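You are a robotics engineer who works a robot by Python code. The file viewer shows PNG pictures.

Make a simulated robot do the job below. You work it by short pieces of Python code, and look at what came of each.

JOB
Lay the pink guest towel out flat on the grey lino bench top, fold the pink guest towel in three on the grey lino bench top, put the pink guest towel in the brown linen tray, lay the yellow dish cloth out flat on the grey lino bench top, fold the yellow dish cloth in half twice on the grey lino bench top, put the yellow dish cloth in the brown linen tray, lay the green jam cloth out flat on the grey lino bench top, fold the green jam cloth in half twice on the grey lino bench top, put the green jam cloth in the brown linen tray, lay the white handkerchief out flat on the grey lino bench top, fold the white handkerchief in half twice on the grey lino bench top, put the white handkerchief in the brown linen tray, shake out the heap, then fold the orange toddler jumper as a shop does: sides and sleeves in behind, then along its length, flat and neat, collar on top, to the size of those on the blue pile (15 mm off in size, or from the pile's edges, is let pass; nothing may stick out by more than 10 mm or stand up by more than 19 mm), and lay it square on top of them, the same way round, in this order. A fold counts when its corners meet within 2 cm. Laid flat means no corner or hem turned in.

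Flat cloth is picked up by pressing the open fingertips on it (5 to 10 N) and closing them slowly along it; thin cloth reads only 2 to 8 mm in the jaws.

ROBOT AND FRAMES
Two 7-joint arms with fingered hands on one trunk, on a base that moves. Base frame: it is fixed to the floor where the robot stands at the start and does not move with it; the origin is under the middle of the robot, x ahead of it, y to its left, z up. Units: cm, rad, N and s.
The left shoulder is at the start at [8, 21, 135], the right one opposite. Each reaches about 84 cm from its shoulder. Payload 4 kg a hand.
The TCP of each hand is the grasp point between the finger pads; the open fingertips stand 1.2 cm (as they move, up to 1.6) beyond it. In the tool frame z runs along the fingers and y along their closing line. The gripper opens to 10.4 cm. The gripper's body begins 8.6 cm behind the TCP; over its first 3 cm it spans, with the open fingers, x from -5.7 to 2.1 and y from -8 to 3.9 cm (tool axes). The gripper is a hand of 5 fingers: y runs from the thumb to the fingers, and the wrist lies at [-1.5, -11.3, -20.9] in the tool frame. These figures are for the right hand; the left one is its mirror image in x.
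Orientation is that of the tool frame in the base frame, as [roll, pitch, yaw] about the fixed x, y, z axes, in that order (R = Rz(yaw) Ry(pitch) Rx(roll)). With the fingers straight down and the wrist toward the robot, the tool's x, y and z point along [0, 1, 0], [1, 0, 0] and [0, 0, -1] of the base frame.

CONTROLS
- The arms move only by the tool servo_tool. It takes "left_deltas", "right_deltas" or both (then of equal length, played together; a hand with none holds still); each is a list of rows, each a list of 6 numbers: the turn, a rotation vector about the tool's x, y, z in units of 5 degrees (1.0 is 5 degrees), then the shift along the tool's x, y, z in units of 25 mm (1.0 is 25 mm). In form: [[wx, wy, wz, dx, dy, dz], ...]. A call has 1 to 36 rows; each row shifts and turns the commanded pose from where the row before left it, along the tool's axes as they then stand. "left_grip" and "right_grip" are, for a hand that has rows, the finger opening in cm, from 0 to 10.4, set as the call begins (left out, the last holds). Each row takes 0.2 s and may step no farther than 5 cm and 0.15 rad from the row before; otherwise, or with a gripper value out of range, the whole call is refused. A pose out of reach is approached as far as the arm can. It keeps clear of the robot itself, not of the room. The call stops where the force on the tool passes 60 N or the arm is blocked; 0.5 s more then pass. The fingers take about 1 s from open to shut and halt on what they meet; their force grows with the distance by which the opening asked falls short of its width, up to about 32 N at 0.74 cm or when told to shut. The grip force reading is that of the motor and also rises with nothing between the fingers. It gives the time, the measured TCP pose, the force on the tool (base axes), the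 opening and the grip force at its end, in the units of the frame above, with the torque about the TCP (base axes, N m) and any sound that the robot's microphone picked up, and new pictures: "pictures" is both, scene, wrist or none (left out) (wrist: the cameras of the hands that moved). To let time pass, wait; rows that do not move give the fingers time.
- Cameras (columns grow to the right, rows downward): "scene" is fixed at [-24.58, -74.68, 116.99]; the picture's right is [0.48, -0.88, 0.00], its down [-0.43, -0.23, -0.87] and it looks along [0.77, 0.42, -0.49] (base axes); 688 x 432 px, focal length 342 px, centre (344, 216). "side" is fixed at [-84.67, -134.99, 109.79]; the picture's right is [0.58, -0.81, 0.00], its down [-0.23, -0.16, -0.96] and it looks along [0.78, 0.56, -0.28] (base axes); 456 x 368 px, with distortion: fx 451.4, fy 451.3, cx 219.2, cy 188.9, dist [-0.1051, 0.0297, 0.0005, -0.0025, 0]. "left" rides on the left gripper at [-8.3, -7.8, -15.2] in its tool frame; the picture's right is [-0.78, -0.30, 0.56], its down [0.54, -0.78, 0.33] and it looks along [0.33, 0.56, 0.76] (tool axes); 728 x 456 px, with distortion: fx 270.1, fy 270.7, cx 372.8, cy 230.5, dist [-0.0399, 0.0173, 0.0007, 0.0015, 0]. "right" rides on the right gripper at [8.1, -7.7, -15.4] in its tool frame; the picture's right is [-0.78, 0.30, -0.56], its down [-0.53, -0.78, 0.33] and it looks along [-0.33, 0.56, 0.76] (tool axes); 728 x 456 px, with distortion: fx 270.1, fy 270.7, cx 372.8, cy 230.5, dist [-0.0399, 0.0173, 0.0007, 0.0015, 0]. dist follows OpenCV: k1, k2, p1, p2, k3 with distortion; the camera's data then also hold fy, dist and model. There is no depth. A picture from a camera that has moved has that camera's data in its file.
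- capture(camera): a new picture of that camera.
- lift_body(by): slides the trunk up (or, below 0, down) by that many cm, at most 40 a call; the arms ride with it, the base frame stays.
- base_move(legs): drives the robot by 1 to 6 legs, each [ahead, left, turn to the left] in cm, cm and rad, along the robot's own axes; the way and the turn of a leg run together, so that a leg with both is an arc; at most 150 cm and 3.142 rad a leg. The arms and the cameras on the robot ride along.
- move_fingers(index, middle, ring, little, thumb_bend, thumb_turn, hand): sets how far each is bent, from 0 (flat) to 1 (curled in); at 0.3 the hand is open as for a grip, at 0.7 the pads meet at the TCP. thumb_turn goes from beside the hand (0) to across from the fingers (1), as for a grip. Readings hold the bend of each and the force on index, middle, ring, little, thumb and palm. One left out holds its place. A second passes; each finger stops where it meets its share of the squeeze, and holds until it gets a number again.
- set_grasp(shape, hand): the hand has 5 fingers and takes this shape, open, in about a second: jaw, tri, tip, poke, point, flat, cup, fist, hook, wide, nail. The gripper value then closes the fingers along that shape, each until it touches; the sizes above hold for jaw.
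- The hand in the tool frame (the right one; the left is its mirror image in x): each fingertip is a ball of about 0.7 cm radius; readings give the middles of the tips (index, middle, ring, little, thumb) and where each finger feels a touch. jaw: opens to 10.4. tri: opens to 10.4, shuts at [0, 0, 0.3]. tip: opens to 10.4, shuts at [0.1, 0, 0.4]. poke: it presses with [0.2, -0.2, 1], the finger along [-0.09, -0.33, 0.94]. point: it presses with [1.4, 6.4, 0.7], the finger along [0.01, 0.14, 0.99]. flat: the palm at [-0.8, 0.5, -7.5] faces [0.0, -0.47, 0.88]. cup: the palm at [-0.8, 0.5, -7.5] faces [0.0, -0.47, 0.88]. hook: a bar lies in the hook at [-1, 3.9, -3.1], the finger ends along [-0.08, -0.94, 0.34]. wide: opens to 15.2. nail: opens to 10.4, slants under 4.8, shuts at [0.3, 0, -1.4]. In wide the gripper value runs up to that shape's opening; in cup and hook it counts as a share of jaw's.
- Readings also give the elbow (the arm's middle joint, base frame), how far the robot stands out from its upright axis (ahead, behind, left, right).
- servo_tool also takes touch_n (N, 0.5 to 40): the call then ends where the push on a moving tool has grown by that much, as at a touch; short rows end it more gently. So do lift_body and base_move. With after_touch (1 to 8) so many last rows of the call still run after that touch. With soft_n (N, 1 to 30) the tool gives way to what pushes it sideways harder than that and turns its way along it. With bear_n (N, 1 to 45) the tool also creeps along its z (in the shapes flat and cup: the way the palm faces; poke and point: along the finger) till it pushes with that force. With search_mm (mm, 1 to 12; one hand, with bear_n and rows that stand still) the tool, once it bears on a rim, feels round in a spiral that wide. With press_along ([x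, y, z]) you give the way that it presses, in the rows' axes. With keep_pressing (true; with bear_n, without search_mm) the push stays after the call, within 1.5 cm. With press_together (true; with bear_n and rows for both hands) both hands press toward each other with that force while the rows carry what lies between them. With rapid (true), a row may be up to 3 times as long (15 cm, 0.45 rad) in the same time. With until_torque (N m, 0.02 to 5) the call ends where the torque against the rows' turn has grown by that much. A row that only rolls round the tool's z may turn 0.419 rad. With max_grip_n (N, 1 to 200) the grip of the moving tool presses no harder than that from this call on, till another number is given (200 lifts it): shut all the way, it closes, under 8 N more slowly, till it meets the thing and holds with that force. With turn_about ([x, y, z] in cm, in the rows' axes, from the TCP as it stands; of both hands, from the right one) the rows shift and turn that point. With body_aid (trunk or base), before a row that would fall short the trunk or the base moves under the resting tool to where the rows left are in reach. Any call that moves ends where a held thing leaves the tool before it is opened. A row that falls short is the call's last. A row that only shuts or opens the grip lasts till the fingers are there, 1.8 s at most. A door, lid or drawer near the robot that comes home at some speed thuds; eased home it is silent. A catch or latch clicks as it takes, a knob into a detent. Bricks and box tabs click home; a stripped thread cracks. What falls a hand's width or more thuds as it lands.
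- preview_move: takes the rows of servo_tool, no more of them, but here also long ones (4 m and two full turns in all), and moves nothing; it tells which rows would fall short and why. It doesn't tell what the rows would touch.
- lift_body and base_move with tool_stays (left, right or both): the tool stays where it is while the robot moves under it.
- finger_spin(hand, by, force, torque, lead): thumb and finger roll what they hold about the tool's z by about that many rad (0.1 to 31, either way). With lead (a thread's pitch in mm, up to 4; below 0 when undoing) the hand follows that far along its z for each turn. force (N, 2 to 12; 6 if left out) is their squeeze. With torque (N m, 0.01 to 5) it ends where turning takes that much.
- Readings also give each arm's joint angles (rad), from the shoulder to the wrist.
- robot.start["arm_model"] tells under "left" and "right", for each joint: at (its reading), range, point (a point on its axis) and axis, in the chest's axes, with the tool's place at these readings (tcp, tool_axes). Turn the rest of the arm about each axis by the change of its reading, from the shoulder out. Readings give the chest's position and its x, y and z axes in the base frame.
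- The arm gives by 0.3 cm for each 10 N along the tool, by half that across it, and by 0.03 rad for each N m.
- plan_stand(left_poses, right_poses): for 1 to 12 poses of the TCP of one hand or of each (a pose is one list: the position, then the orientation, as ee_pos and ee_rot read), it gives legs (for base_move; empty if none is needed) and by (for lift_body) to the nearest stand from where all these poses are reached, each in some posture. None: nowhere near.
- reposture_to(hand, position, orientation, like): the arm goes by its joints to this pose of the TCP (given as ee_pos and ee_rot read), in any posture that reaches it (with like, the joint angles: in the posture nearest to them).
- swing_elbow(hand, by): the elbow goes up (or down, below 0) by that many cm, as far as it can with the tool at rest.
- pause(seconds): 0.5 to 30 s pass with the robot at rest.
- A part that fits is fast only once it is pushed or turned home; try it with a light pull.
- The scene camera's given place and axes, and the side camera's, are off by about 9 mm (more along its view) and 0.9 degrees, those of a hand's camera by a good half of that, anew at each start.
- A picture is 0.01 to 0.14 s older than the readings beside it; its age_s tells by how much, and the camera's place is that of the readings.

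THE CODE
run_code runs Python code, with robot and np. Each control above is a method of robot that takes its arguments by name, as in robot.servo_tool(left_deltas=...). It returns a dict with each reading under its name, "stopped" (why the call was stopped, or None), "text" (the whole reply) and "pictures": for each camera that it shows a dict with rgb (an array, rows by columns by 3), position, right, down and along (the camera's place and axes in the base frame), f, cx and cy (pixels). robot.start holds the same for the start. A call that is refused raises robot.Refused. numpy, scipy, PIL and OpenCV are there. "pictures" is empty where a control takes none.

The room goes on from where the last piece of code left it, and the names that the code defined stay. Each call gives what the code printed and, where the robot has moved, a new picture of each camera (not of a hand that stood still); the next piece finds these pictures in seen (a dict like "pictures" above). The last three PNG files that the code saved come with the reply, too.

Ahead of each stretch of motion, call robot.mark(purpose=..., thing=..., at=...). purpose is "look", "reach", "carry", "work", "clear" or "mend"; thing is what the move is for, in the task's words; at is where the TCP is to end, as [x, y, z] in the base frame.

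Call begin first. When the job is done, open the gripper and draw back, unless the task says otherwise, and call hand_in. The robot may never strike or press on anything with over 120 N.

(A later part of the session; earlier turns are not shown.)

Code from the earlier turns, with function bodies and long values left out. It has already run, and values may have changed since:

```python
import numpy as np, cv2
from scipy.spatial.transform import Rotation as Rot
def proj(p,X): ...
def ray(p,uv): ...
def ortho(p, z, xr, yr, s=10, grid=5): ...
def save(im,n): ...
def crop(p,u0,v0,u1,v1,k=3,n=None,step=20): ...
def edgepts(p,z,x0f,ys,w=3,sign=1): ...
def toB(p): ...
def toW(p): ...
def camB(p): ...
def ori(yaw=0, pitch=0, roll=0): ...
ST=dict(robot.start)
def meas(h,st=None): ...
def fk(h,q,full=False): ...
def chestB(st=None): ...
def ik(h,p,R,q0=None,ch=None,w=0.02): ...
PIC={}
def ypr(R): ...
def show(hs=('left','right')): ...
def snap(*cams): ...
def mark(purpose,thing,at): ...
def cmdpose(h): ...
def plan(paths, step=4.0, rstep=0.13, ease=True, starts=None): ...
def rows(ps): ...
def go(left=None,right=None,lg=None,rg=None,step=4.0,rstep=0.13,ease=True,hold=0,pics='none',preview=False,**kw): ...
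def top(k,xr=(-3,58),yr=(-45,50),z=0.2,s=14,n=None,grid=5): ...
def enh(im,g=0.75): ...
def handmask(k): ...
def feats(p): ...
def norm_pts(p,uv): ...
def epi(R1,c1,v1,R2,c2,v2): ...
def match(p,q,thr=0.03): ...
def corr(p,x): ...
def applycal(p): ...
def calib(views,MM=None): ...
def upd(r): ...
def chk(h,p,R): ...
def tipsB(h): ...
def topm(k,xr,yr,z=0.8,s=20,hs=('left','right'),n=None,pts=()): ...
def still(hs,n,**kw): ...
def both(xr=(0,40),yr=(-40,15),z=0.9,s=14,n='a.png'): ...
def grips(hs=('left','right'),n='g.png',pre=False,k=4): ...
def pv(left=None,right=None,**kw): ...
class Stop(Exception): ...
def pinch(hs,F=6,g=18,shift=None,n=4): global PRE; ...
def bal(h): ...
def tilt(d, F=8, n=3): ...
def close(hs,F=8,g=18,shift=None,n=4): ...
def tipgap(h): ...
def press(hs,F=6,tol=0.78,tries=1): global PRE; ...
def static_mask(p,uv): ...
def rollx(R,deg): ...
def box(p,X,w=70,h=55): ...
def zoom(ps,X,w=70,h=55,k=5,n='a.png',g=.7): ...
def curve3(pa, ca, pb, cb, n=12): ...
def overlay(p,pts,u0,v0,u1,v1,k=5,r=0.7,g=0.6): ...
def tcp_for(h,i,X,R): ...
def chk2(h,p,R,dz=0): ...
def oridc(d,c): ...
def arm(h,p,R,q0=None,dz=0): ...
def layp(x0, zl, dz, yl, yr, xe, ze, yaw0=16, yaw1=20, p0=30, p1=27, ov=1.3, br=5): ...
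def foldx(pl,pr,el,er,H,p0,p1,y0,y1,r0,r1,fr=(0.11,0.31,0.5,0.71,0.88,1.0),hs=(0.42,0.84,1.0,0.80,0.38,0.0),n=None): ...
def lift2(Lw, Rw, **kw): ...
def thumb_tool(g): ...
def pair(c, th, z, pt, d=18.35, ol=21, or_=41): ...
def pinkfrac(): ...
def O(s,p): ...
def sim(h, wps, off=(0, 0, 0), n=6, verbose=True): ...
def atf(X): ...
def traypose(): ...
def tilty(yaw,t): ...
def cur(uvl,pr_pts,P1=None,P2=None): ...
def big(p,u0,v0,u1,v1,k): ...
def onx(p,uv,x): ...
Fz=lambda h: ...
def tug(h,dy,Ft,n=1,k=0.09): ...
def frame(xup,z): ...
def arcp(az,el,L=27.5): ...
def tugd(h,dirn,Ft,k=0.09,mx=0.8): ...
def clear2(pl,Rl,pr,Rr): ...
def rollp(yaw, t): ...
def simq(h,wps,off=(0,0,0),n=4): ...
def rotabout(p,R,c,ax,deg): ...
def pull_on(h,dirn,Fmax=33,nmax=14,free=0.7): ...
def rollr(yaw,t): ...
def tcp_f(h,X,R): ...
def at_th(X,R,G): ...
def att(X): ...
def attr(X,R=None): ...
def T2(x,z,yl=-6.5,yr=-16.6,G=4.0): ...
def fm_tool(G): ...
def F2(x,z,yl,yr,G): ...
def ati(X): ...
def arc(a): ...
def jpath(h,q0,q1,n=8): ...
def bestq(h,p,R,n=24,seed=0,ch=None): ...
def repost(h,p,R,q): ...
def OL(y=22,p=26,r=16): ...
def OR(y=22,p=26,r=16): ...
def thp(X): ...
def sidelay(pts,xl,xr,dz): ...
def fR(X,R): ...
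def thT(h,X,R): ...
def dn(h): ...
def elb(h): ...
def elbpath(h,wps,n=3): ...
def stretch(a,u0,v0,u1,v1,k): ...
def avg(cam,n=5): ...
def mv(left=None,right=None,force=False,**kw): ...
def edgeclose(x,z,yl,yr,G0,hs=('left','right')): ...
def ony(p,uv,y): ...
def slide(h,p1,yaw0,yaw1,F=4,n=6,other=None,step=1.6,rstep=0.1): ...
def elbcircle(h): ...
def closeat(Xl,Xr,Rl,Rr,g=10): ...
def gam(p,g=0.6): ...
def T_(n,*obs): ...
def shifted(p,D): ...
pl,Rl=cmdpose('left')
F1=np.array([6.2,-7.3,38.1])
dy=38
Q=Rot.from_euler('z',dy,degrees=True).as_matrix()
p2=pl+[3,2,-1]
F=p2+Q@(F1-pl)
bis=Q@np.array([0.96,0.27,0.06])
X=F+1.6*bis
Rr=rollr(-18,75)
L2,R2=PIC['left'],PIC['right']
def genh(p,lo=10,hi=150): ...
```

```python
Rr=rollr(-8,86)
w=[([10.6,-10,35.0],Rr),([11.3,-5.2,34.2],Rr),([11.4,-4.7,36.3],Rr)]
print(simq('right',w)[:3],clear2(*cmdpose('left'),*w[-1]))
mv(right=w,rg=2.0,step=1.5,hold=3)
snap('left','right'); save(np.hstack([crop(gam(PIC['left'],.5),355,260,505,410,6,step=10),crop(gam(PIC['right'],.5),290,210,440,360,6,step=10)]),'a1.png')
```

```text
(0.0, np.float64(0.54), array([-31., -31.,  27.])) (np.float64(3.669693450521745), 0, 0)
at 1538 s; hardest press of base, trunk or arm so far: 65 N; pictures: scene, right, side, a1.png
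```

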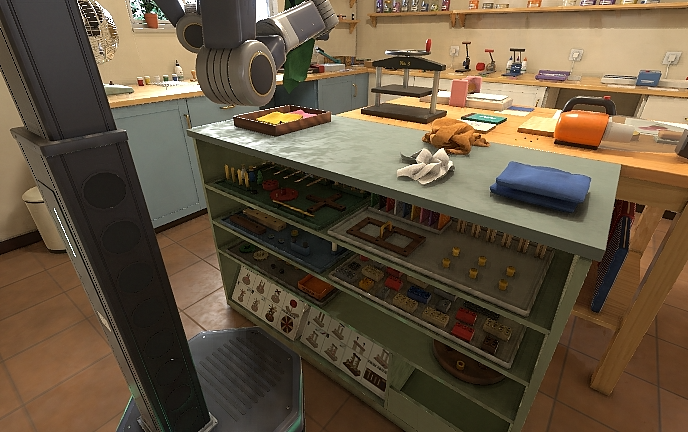

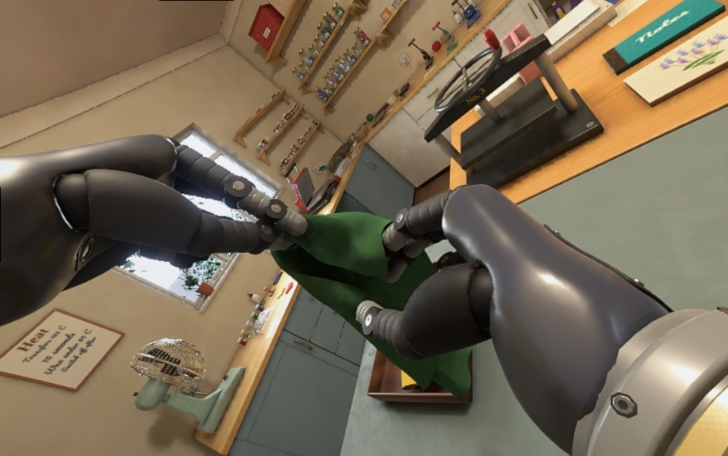

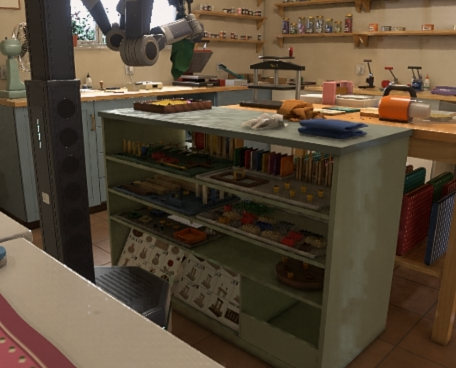

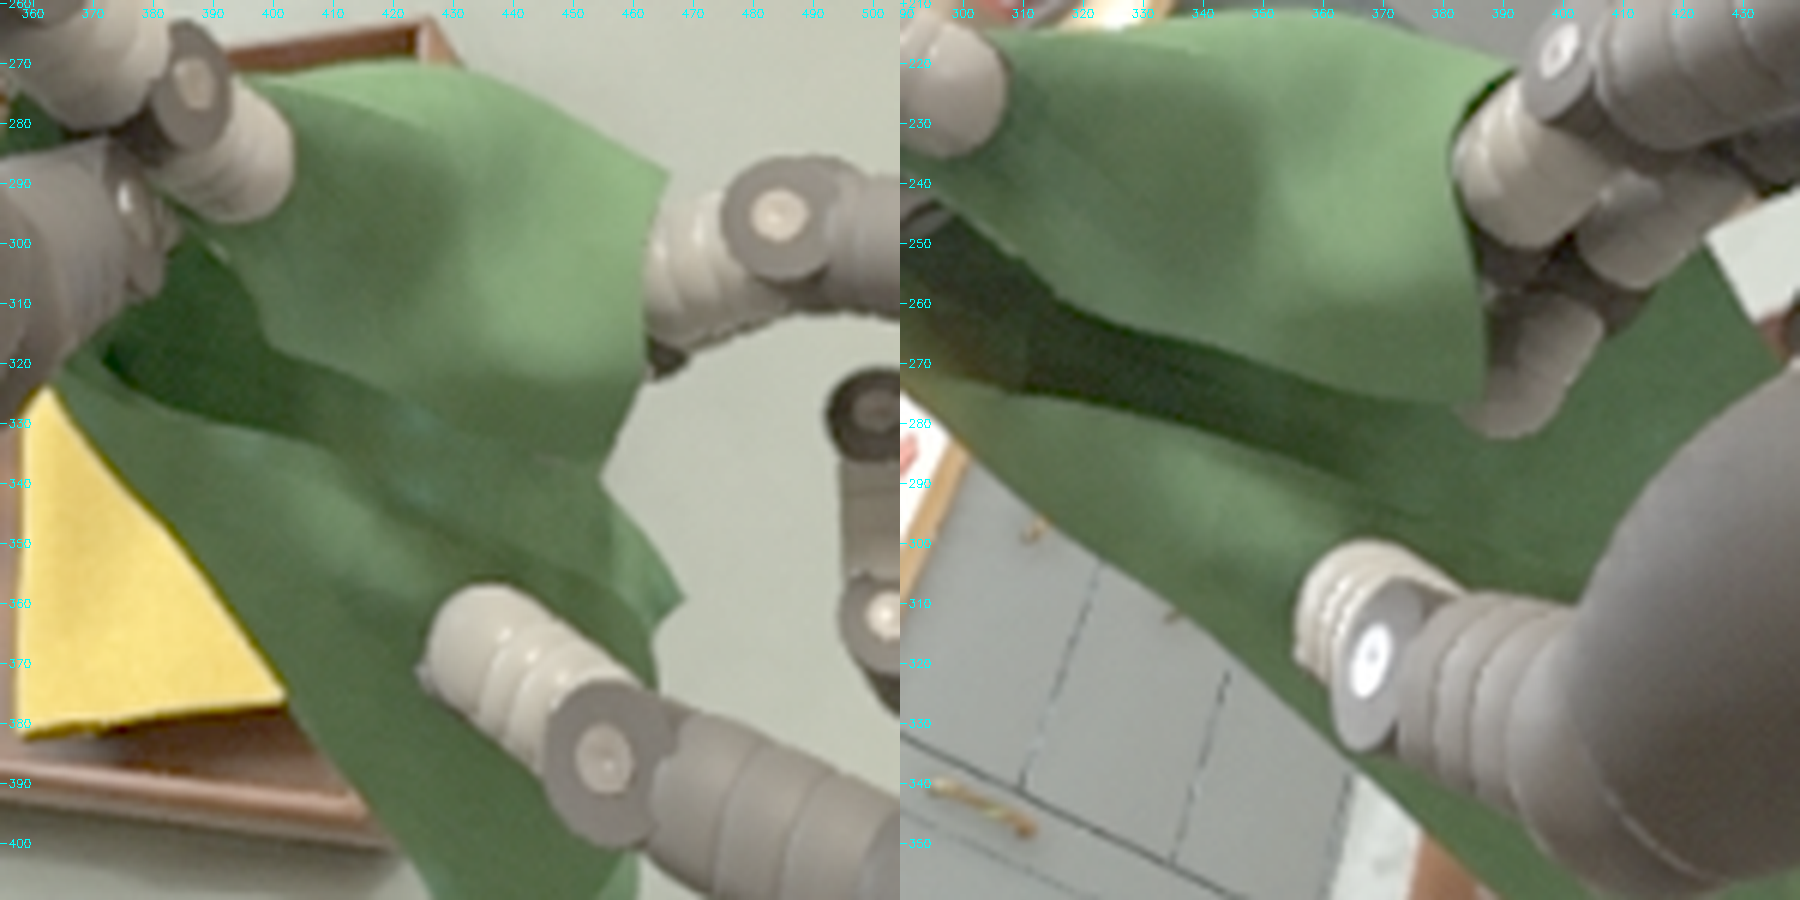

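```python
L2,R2=PIC['left'],PIC['right']; p,R=meas('right')
X=T_('F1',(L2,(455,337.5)),(R2,(386,277))); print((R.T@(X-p)).round(1))
X=T_('thumb',(L2,(436,368)),(R2,(367,311))); print((R.T@(X-p)).round(1), ST['right_fingertips'])
for X in curve3(L2,[(455,337),(440,335),(420,326),(400,318)],R2,[(386,277),(365,275),(340,267),(316,260)],4): print((R.T@(X-p)).round(1))
for X in curve3(L2,[(455,337),(461,320),(462,303),(466,289)],R2,[(386,277),(386,258),(381,237),(392,220)],4): print((R.T@(X-p)).round(1))
```

```text
F1 [11.6 -5.4 36.6] [0.11, 0.11]
[ 0.2  0.3 -0.7]
thumb [ 9.4 -4.  36.5] [0.06, 0.06]
[ 0.2 -2.   0.4] [[0.89, 1.68, 0.41], [-0.75, 1.74, 0.36], [-2.57, -0.75, -5.49], [-3.56, -0.8, -6.19], [0.02, -1.82, 0.33]]
[ 0.2  0.4 -0.7]
[0.4 0.6 0.8]
[0.5 1.1 2.5]
[2.9 0.6 2.7]
[ 0.4  0.4 -0.8]
[ 1.3  1.3 -1.4]
[ 2.   2.2 -1.7]
[ 1.7  3.7 -1.7]
at 1538 s; hardest press of base, trunk or arm so far: 65 N; pictures: none, as the robot has not moved
```

```python
p,R=cmdpose('right'); I=p+R@np.array([0.89,1.68,0.41])+R@np.array([0.55,0.35,0.0])
R2_=R@Rot.from_euler('z',22,degrees=True).as_matrix(); print((R2_@np.array([0,-1,0.])).round(2))
pa=I-R2_@np.array([0.89,1.68,0.41]); pb=I-R2_@np.array([0.65,0.85,0.41])
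print(clear2(*cmdpose('left'),pb,R2_))
mv(right=[(pa,R2_)],step=1,hold=1)
snap('left','right'); A1=np.hstack([crop(gam(PIC['left'],.5),355,260,505,410,5,step=10),crop(gam(PIC['right'],.5),290,210,440,360,5,step=10)])
mv(right=[(pb,R2_)],step=0.3,rg=0,max_grip_n=10,hold=6,ease=False); print(tipgap('right'))
snap('left','right'); A2=np.hstack([crop(gam(PIC['left'],.5),355,260,505,410,5,step=10),crop(gam(PIC['right'],.5),290,210,440,360,5,step=10)])
save(np.vstack([A1,A2]),'a1.png')
```

```text
[-0.91  0.16  0.37]
(np.float64(2.5437438903969953), 0, 0)
[0.71, 0.46]
at 1542 s; hardest press of base, trunk or arm so far: 65 N; pictures: scene, right, side, a1.png
```

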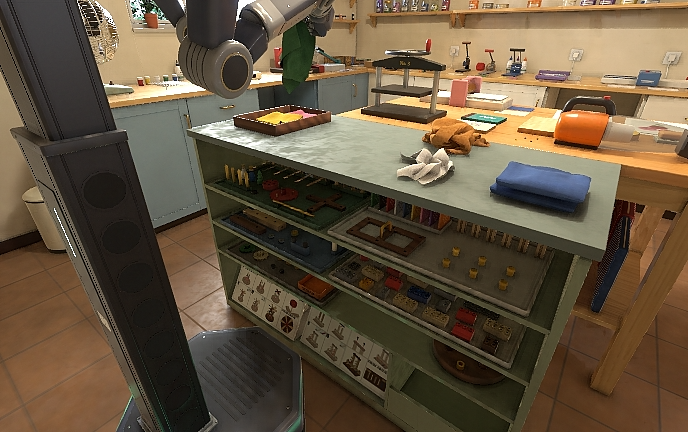

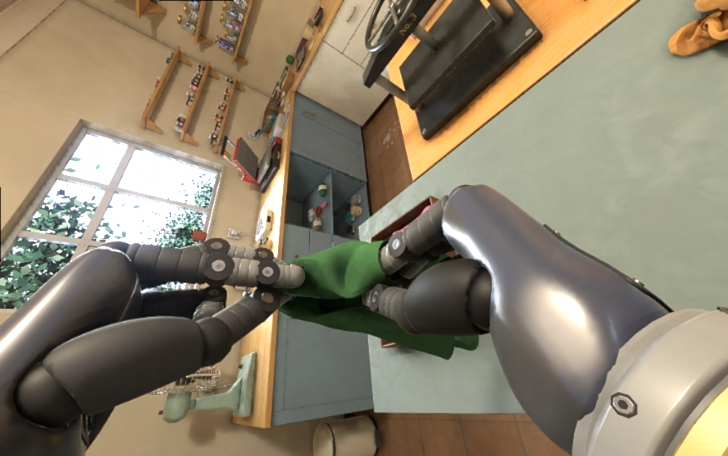

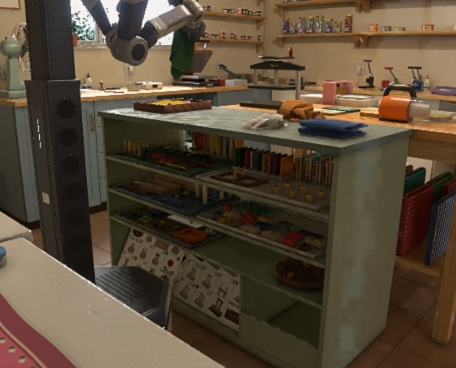

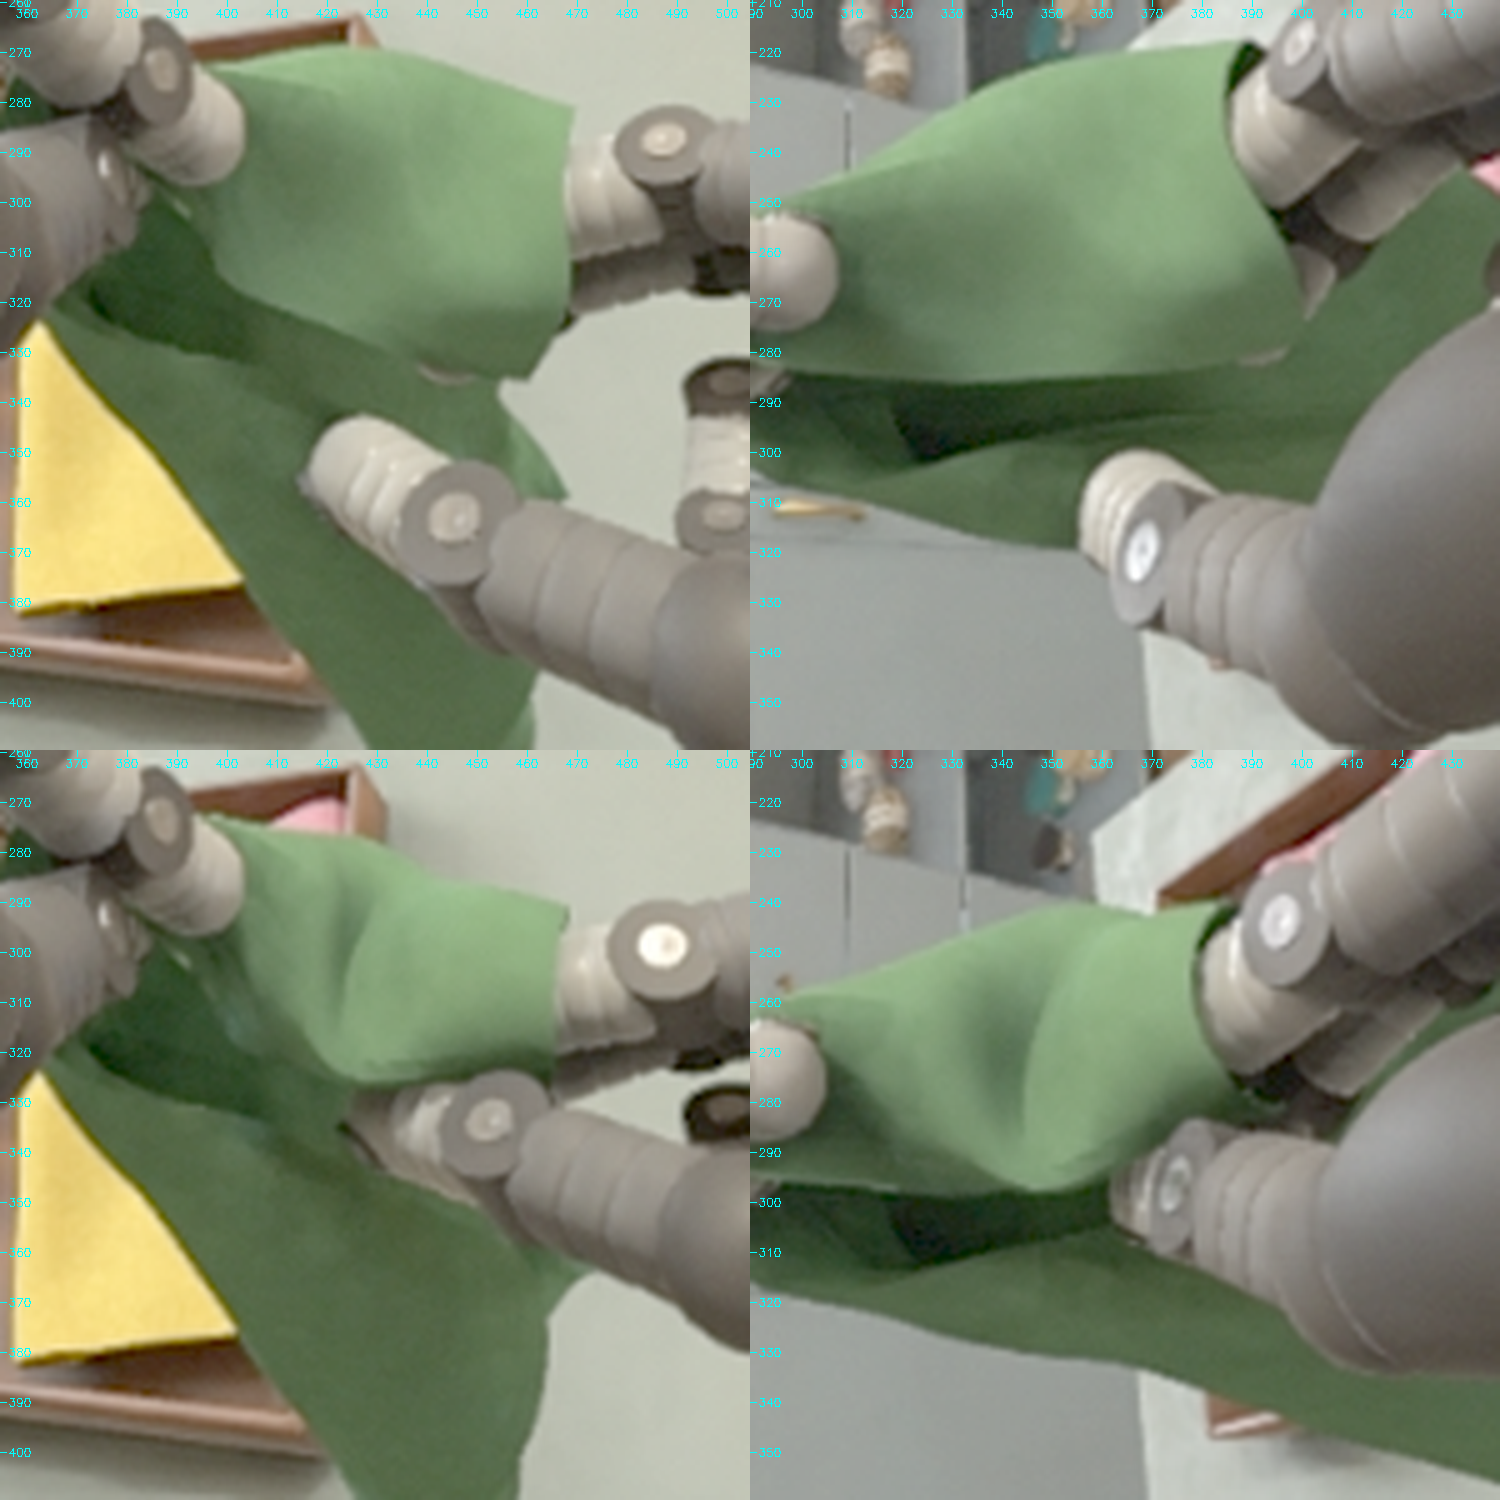

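```python
p,R=cmdpose('right'); R3=rollr(-5,72)@Rot.from_euler('z',8,degrees=True).as_matrix(); p3=p+[0,-3.0,1.2]
print(clear2(*cmdpose('left'),p3,R3),np.linalg.norm(p3-np.array([13,-2,42.7])))
mv(right=[(p3,R3)],step=1.0,hold=2); show(['right']); print(tipgap('right'))
snap('left','right'); save(np.hstack([crop(gam(PIC['left'],.5),355,240,555,440,4,step=10),crop(gam(PIC['right'],.5),260,190,460,390,4,step=10)]),'a1.png')
```

```text
(np.float64(1.5735105109008742), 9, 9) 7.021007520343498
right p [12.32 -7.73 38.61] ypr [-7.5 -7.5 71.8] F [0.6 2.7 2.3] gap 0.0 gf 9.7 ff [0.1, 0.0, 0.0, 0.0, 0.0, 0.1] elb [-26. -21.  29.]
[0.82, 0.46]
at 1544 s; hardest press of base, trunk or arm so far: 65 N; pictures: scene, right, side, a1.png
```

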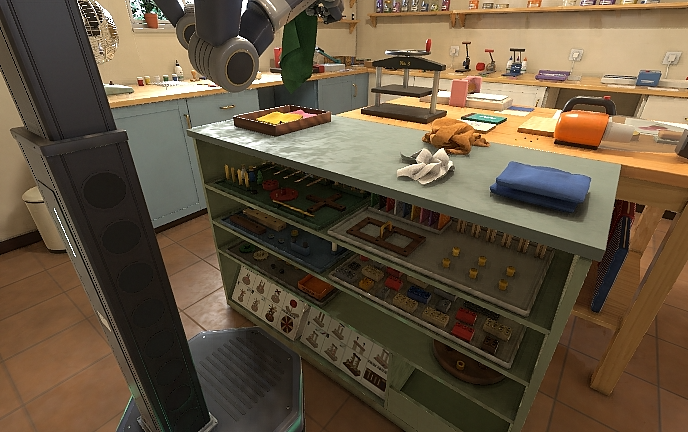

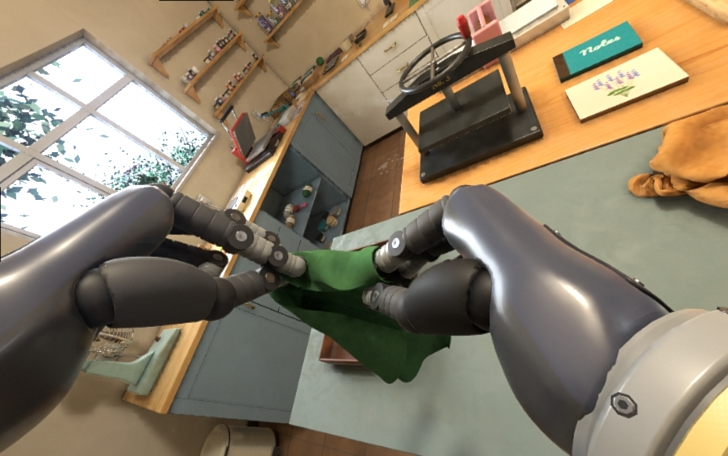

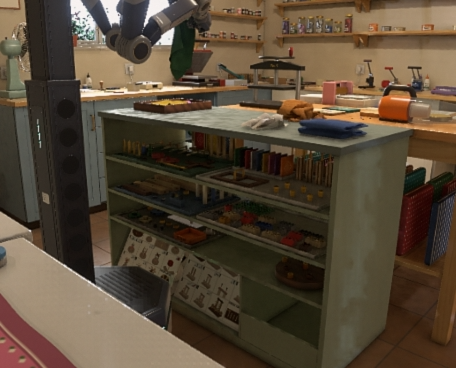

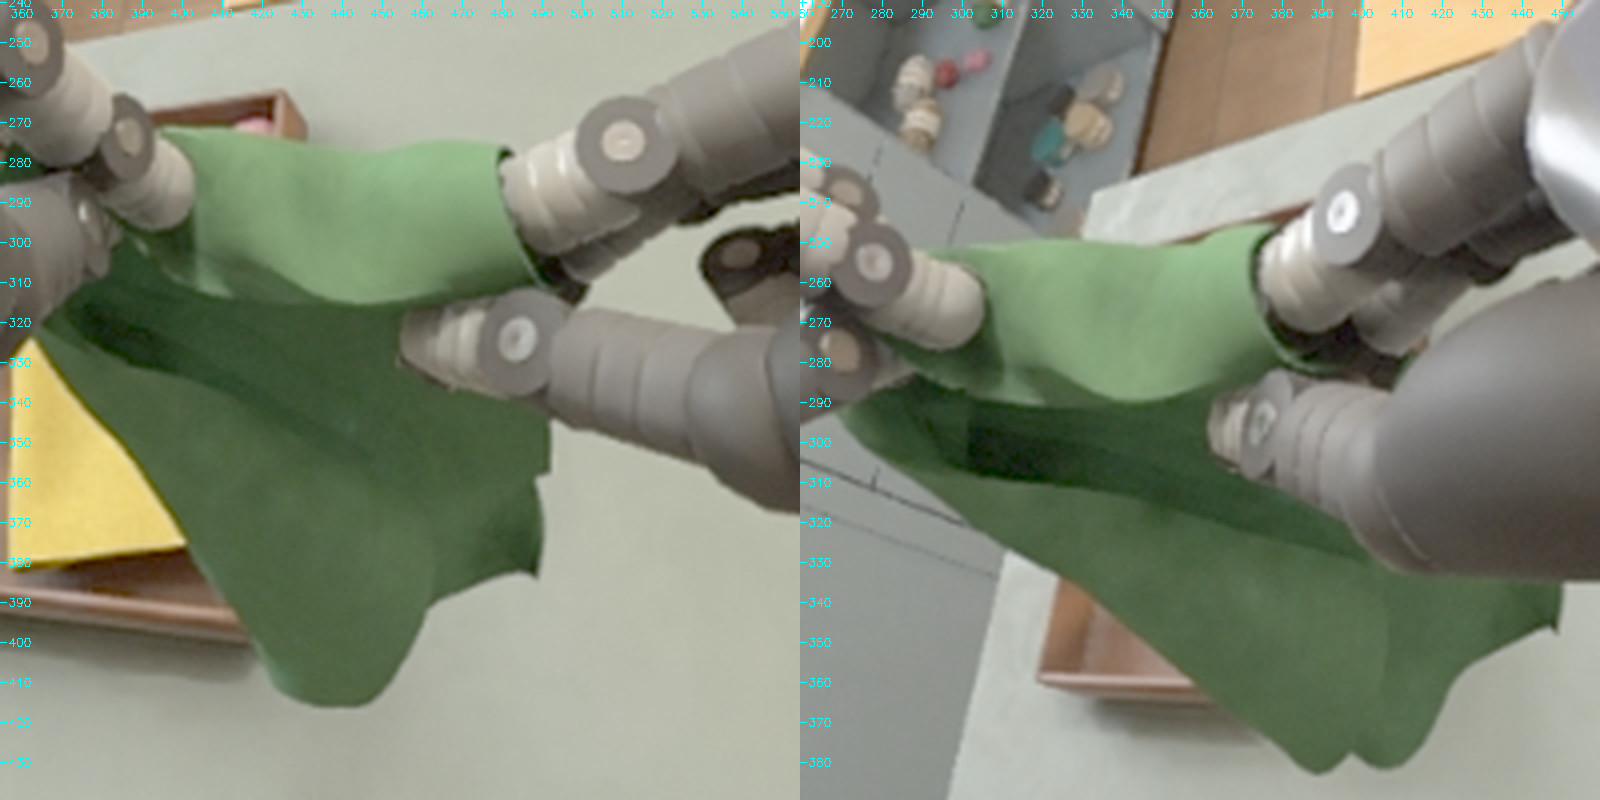

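```python
pl,Rl=cmdpose('left'); pr,Rr=cmdpose('right')
mark('reach','green jam cloth',[10,6,25])
mv(left=[(pl+[0,0,0.2],Rl)],right=[(pr+[0,0.8,0.3],Rr)],lg=3.0,hold=3)
Lw=[(pl+[0,3,3],ori(12,15,-15)),([11,8,40],rollp(-10,40)),([9,8,28],rollp(-28,62))]
Rw=[(pr+[0,-0.5,1],Rr),([13,-9.5,42],rollr(5,50)),([14,-10,45],ori(20,10,18))]
print([round(clear2(*l,*r)[0],1) for l,r in zip(Lw,Rw)],simq('left',Lw)[:3],simq('right',Rw)[:3])
lift2(Lw,Rw,step=3,hold=7); print(tipgap('right'))
avg('left',3);avg('right',3); L2,R2=PIC['left'],PIC['right']
save(np.vstack([gam(L2,.6)['rgb'],gam(R2,.6)['rgb']]),'a1.png')
```

```text
[np.float64(7.3), np.float64(14.1), np.float64(20.7)] (0.0, np.float64(0.06), array([-18.,  16.,  30.])) (0.0, np.float64(0.15), array([-11., -18.,  36.]))
[0.53, 0.34]
at 1558 s; hardest press of base, trunk or arm so far: 65 N; pictures: scene, right, left, side, a1.png
```

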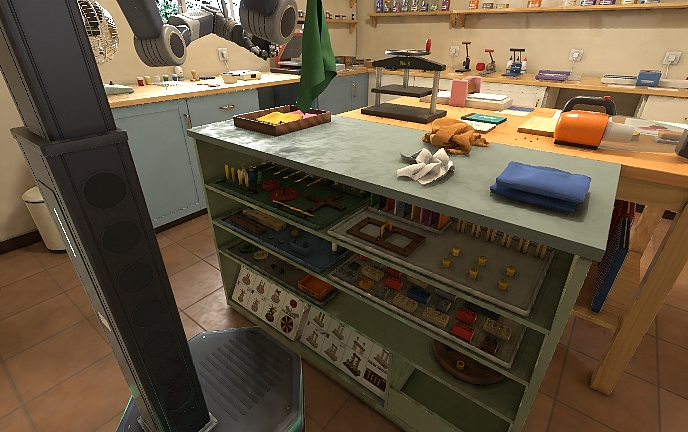

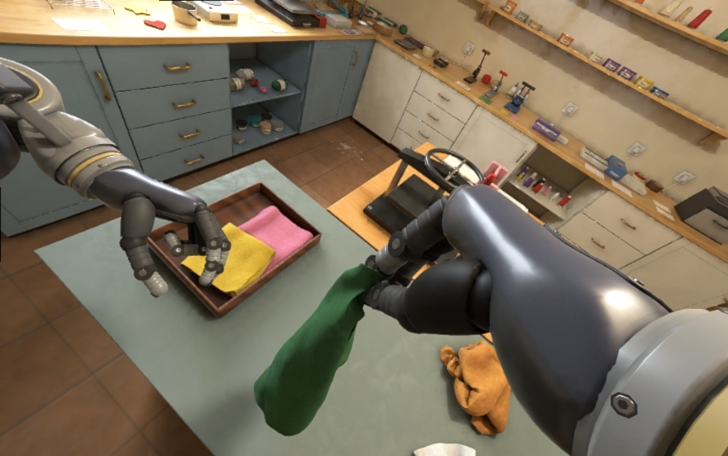

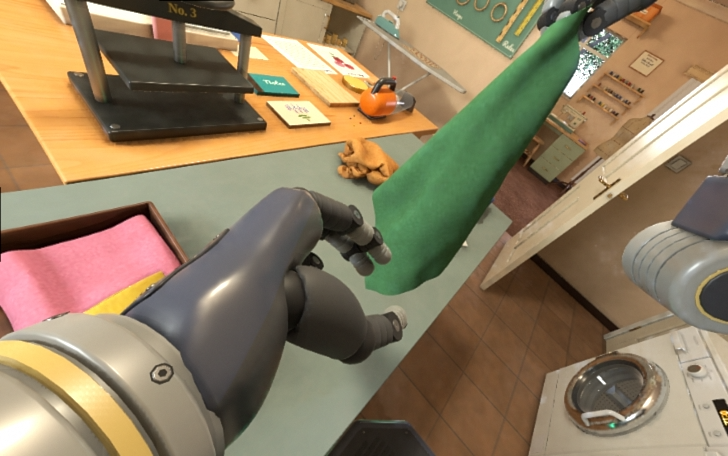

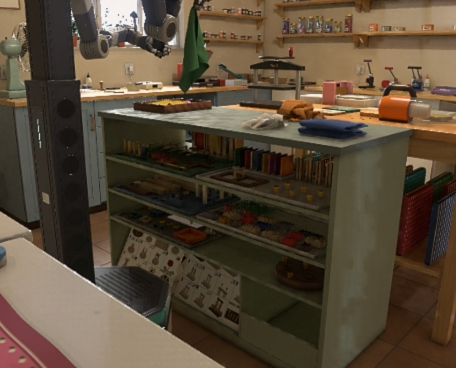

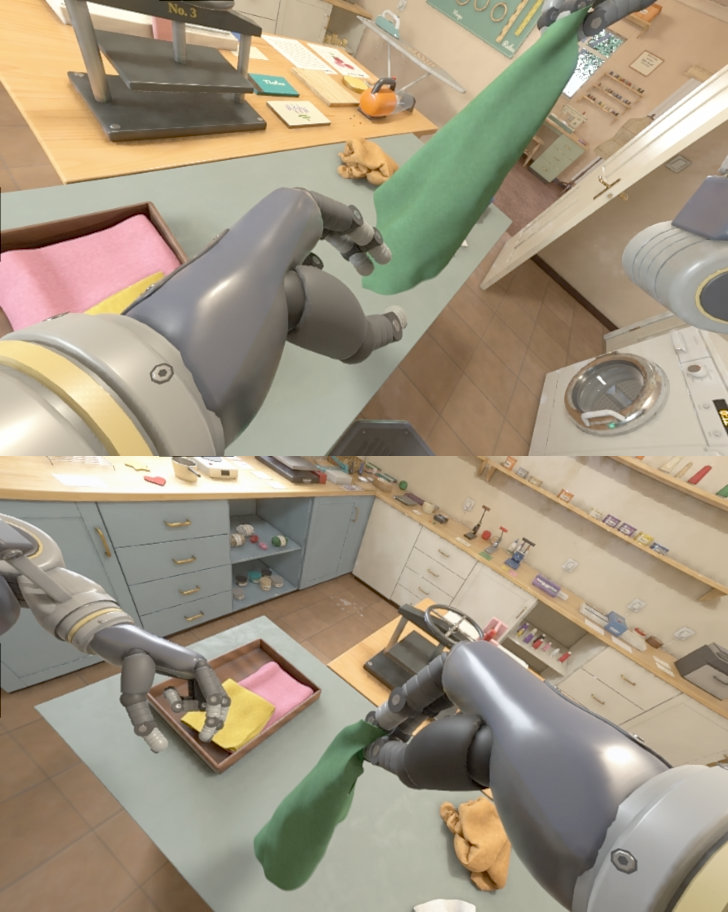

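```python
avg('scene',6); avg('side',6); S_,D_=PIC['scene'],PIC['side']
save(np.hstack([crop(genh(S_,5,130),285,0,350,120,9,step=10),crop(genh(D_,5,110),165,0,230,120,9,step=10),crop(genh(R2,5,130),245,250,375,445,5,step=10)[:975].repeat(1,0) if False else np.zeros((1080,10,3),np.uint8)]),'a1.png')
save(np.hstack([crop(genh(R2,5,130),245,255,385,445,5,step=10),crop(genh(L2,25,170),355,115,495,305,5,step=10)]),'b1.png')
```

```text
at 1562 s; hardest press of base, trunk or arm so far: 65 N; pictures: a1.png, b1.png
```

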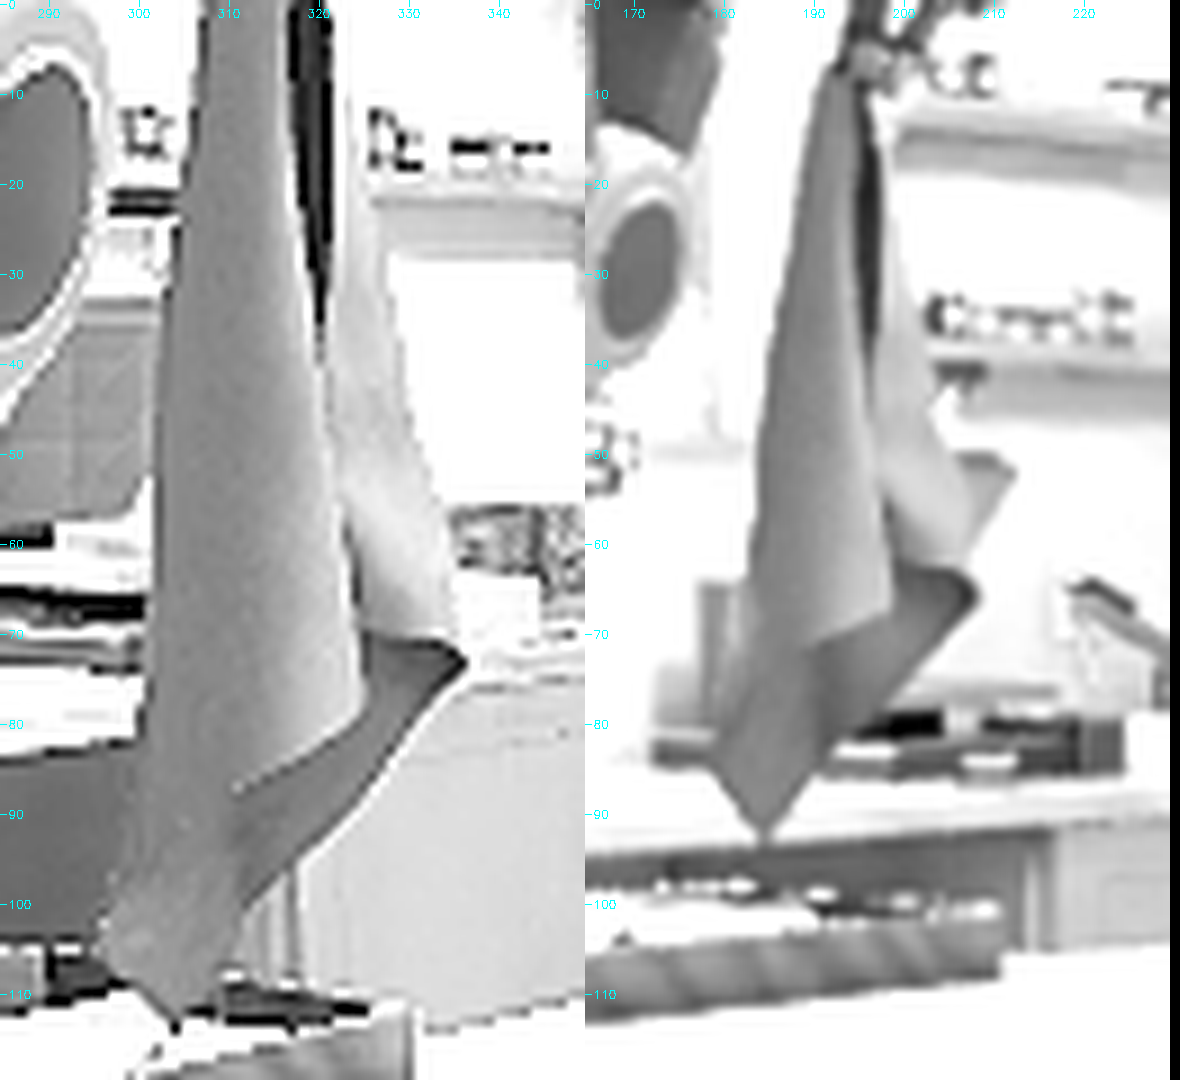

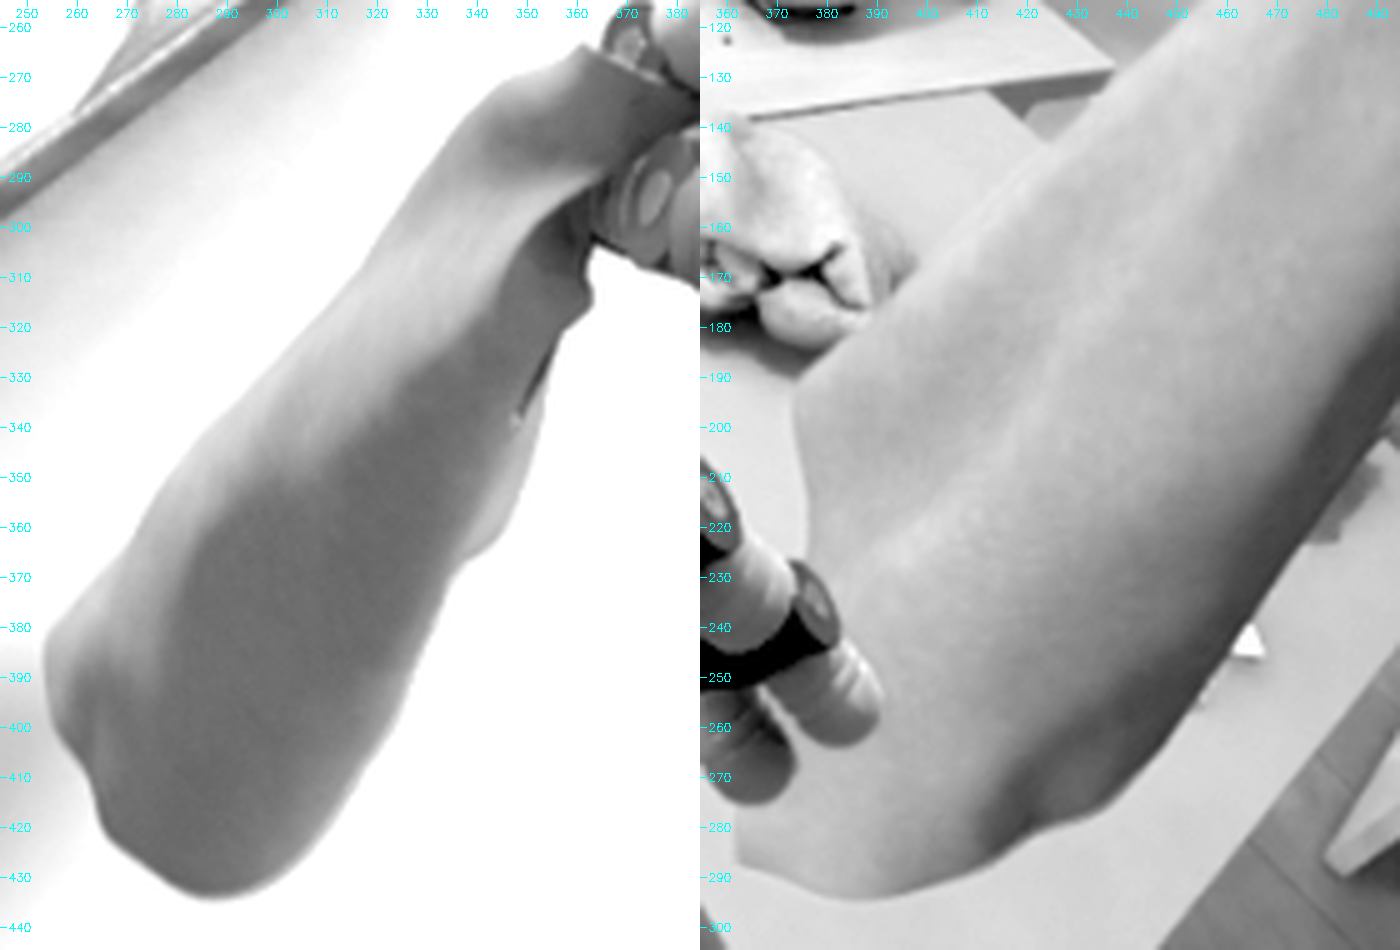

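```python
T_('N2',(S_,(304,114)),(D_,(184.5,93)),(L2,(362,286)))
T_('nearlobe',(S_,(324,78)),(R2,(347,360))); T_('nearlobe',(D_,(198,67)),(R2,(347,360)))
T_('farlobe',(S_,(336,73)),(L2,(374,195))); T_('farlobe',(D_,(208,65)),(L2,(374,195)));T_('farlobe',(S_,(336,73)),(R2,(361,316)))
T_('back',(S_,(296,104)),(L2,(410,288)));T_('back',(R2,(285,433)),(L2,(435,276))); T_('b2',(R2,(254,385)),(L2,(395,294)))
print(meas('right')[0].round(1))
for y in (-30,-45,-60): print(y,simq('right',[([14,-10,45],ori(y,10,10))]))
for y in (70,100,115): print(y,simq('right',[([14,-10,45],ori(y,10,10))]))
```

```text
N2 [12.  -4.5  9.4] [0.38, 0.37, 0.65]
nearlobe [ 16.2 -11.1  20.2] [1.89, 1.89]
nearlobe [ 16.  -11.1  20.3] [1.98, 1.98]
farlobe [20.4 -9.6 20.3] [0.28, 0.28]
farlobe [20.4 -9.6 20.2] [0.22, 0.22]
farlobe [23.1 -9.2 20.7] [1.27, 1.27]
back [ 6.8 -7.1 13.9] [0.82, 0.82]
back [  6.4 -11.7  15.7] [0.42, 0.42]
b2 [ 8.2 -4.4 14.6] [0.11, 0.11]
[ 13.8 -10.   44.9]
-30 (0.0, np.float64(0.11), array([-14., -15.,  37.]), array([-0.79,  0.87,  0.11,  1.71, -0.83, -1.9 ,  0.7 ]))
-45 (0.0, np.float64(0.02), array([-13., -14.,  38.]), array([-0.82,  0.93,  0.08,  1.56, -1.  , -1.99,  0.92]))
-60 (0.0, np.float64(0.0), array([-14., -10.,  40.]), array([-0.93,  1.02,  0.23,  1.38, -1.23, -2.01,  1.1 ]))
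70 (0.0, np.float64(0.0), array([ -5., -25.,  40.]), array([-0.22,  1.  ,  0.16,  1.41,  0.74, -2.01, -0.6 ]))
100 (0.0, np.float64(0.0), array([ -1., -31.,  45.]), array([-0.01,  1.2 , -0.27,  0.98,  1.26, -2.01, -0.93]))
115 (0.0, np.float64(0.0), array([  0., -32.,  50.]), array([ 0.03,  1.37, -0.6 ,  0.73,  1.57, -2.01, -1.18]))
at 1562 s; hardest press of base, trunk or arm so far: 65 N; pictures: none, as the robot has not moved
```

```python
Rw=[([10,-11,45.5],ori(60,20,10)),([5,-12,46],ori(102,28,5))]; Lw=[([14,7,27],rollp(-40,68)),([15,3,25],rollp(-48,72))]
print(simq('right',Rw),simq('left',Lw))
mv(left=Lw,right=Rw,step=2.5,rstep=0.09,hold=10)
avg('left',4);avg('right',3); L2,R2=PIC['left'],PIC['right']
save(np.vstack([gam(L2,.6)['rgb'],gam(R2,.6)['rgb']]),'a1.png')
```

```text
(0.0, np.float64(0.0), array([ -7., -33.,  36.]), array([ 0.09,  0.86, -0.13,  1.51,  1.52, -2.01, -0.79])) (0.0, np.float64(0.09), array([-5., 18., 40.]), array([ 0.26,  1.01,  0.03,  0.17,  1.13, -1.85, -0.7 ]))
at 1568 s; hardest press of base, trunk or arm so far: 65 N; pictures: scene, right, left, side, a1.png
```

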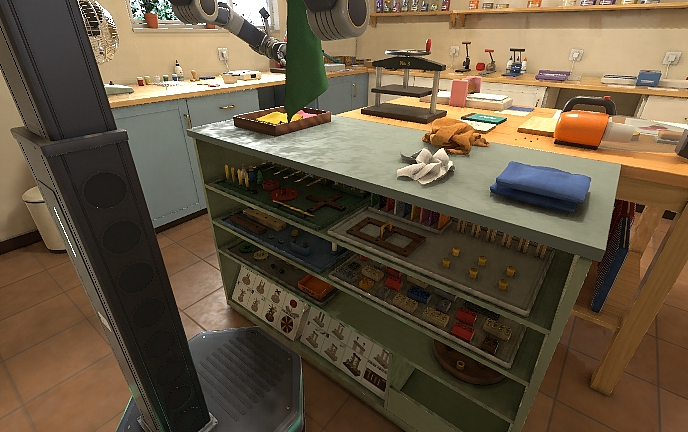

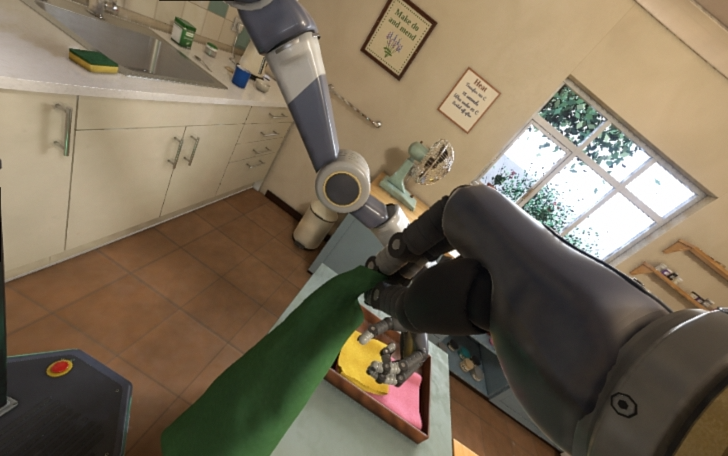

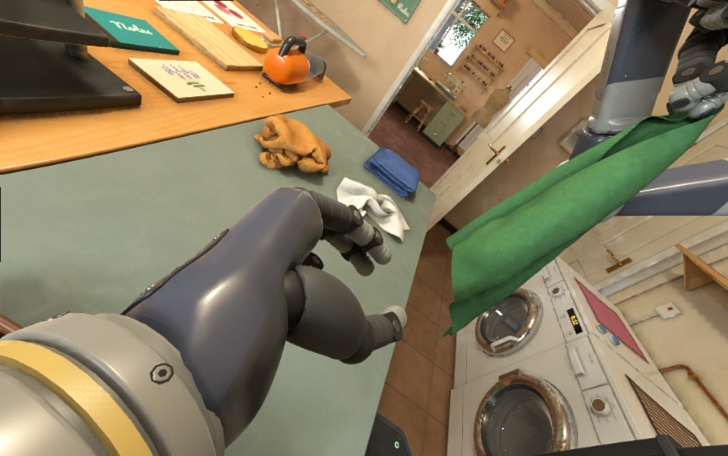

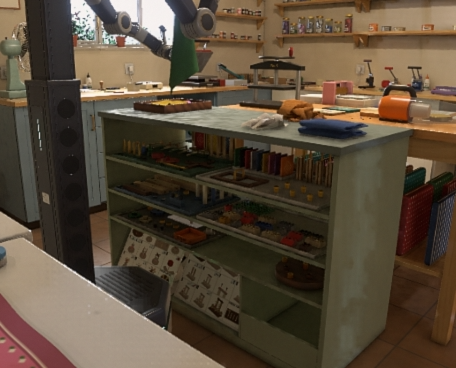

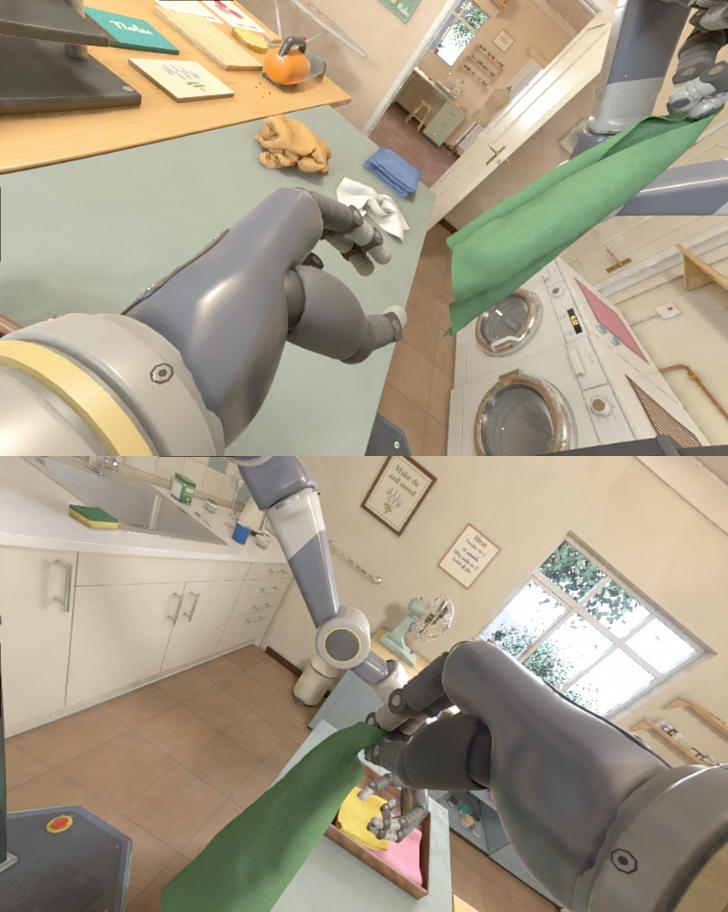

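```python
save(crop(genh(L2,25,190),430,100,728,345,6,step=10),'a1.png')
avg('scene',4); avg('side',4); S_,D_=PIC['scene'],PIC['side']
save(np.hstack([crop(genh(S_,5,130),275,0,340,130,8,step=10),crop(genh(D_,5,110),155,0,220,130,8,step=10)]),'b1.png')
print(ray(L2,(1,1))[0].round(1))
```

```text
[19.5 16.8 37.2]
at 1568 s; hardest press of base, trunk or arm so far: 65 N; pictures: a1.png, b1.png
```

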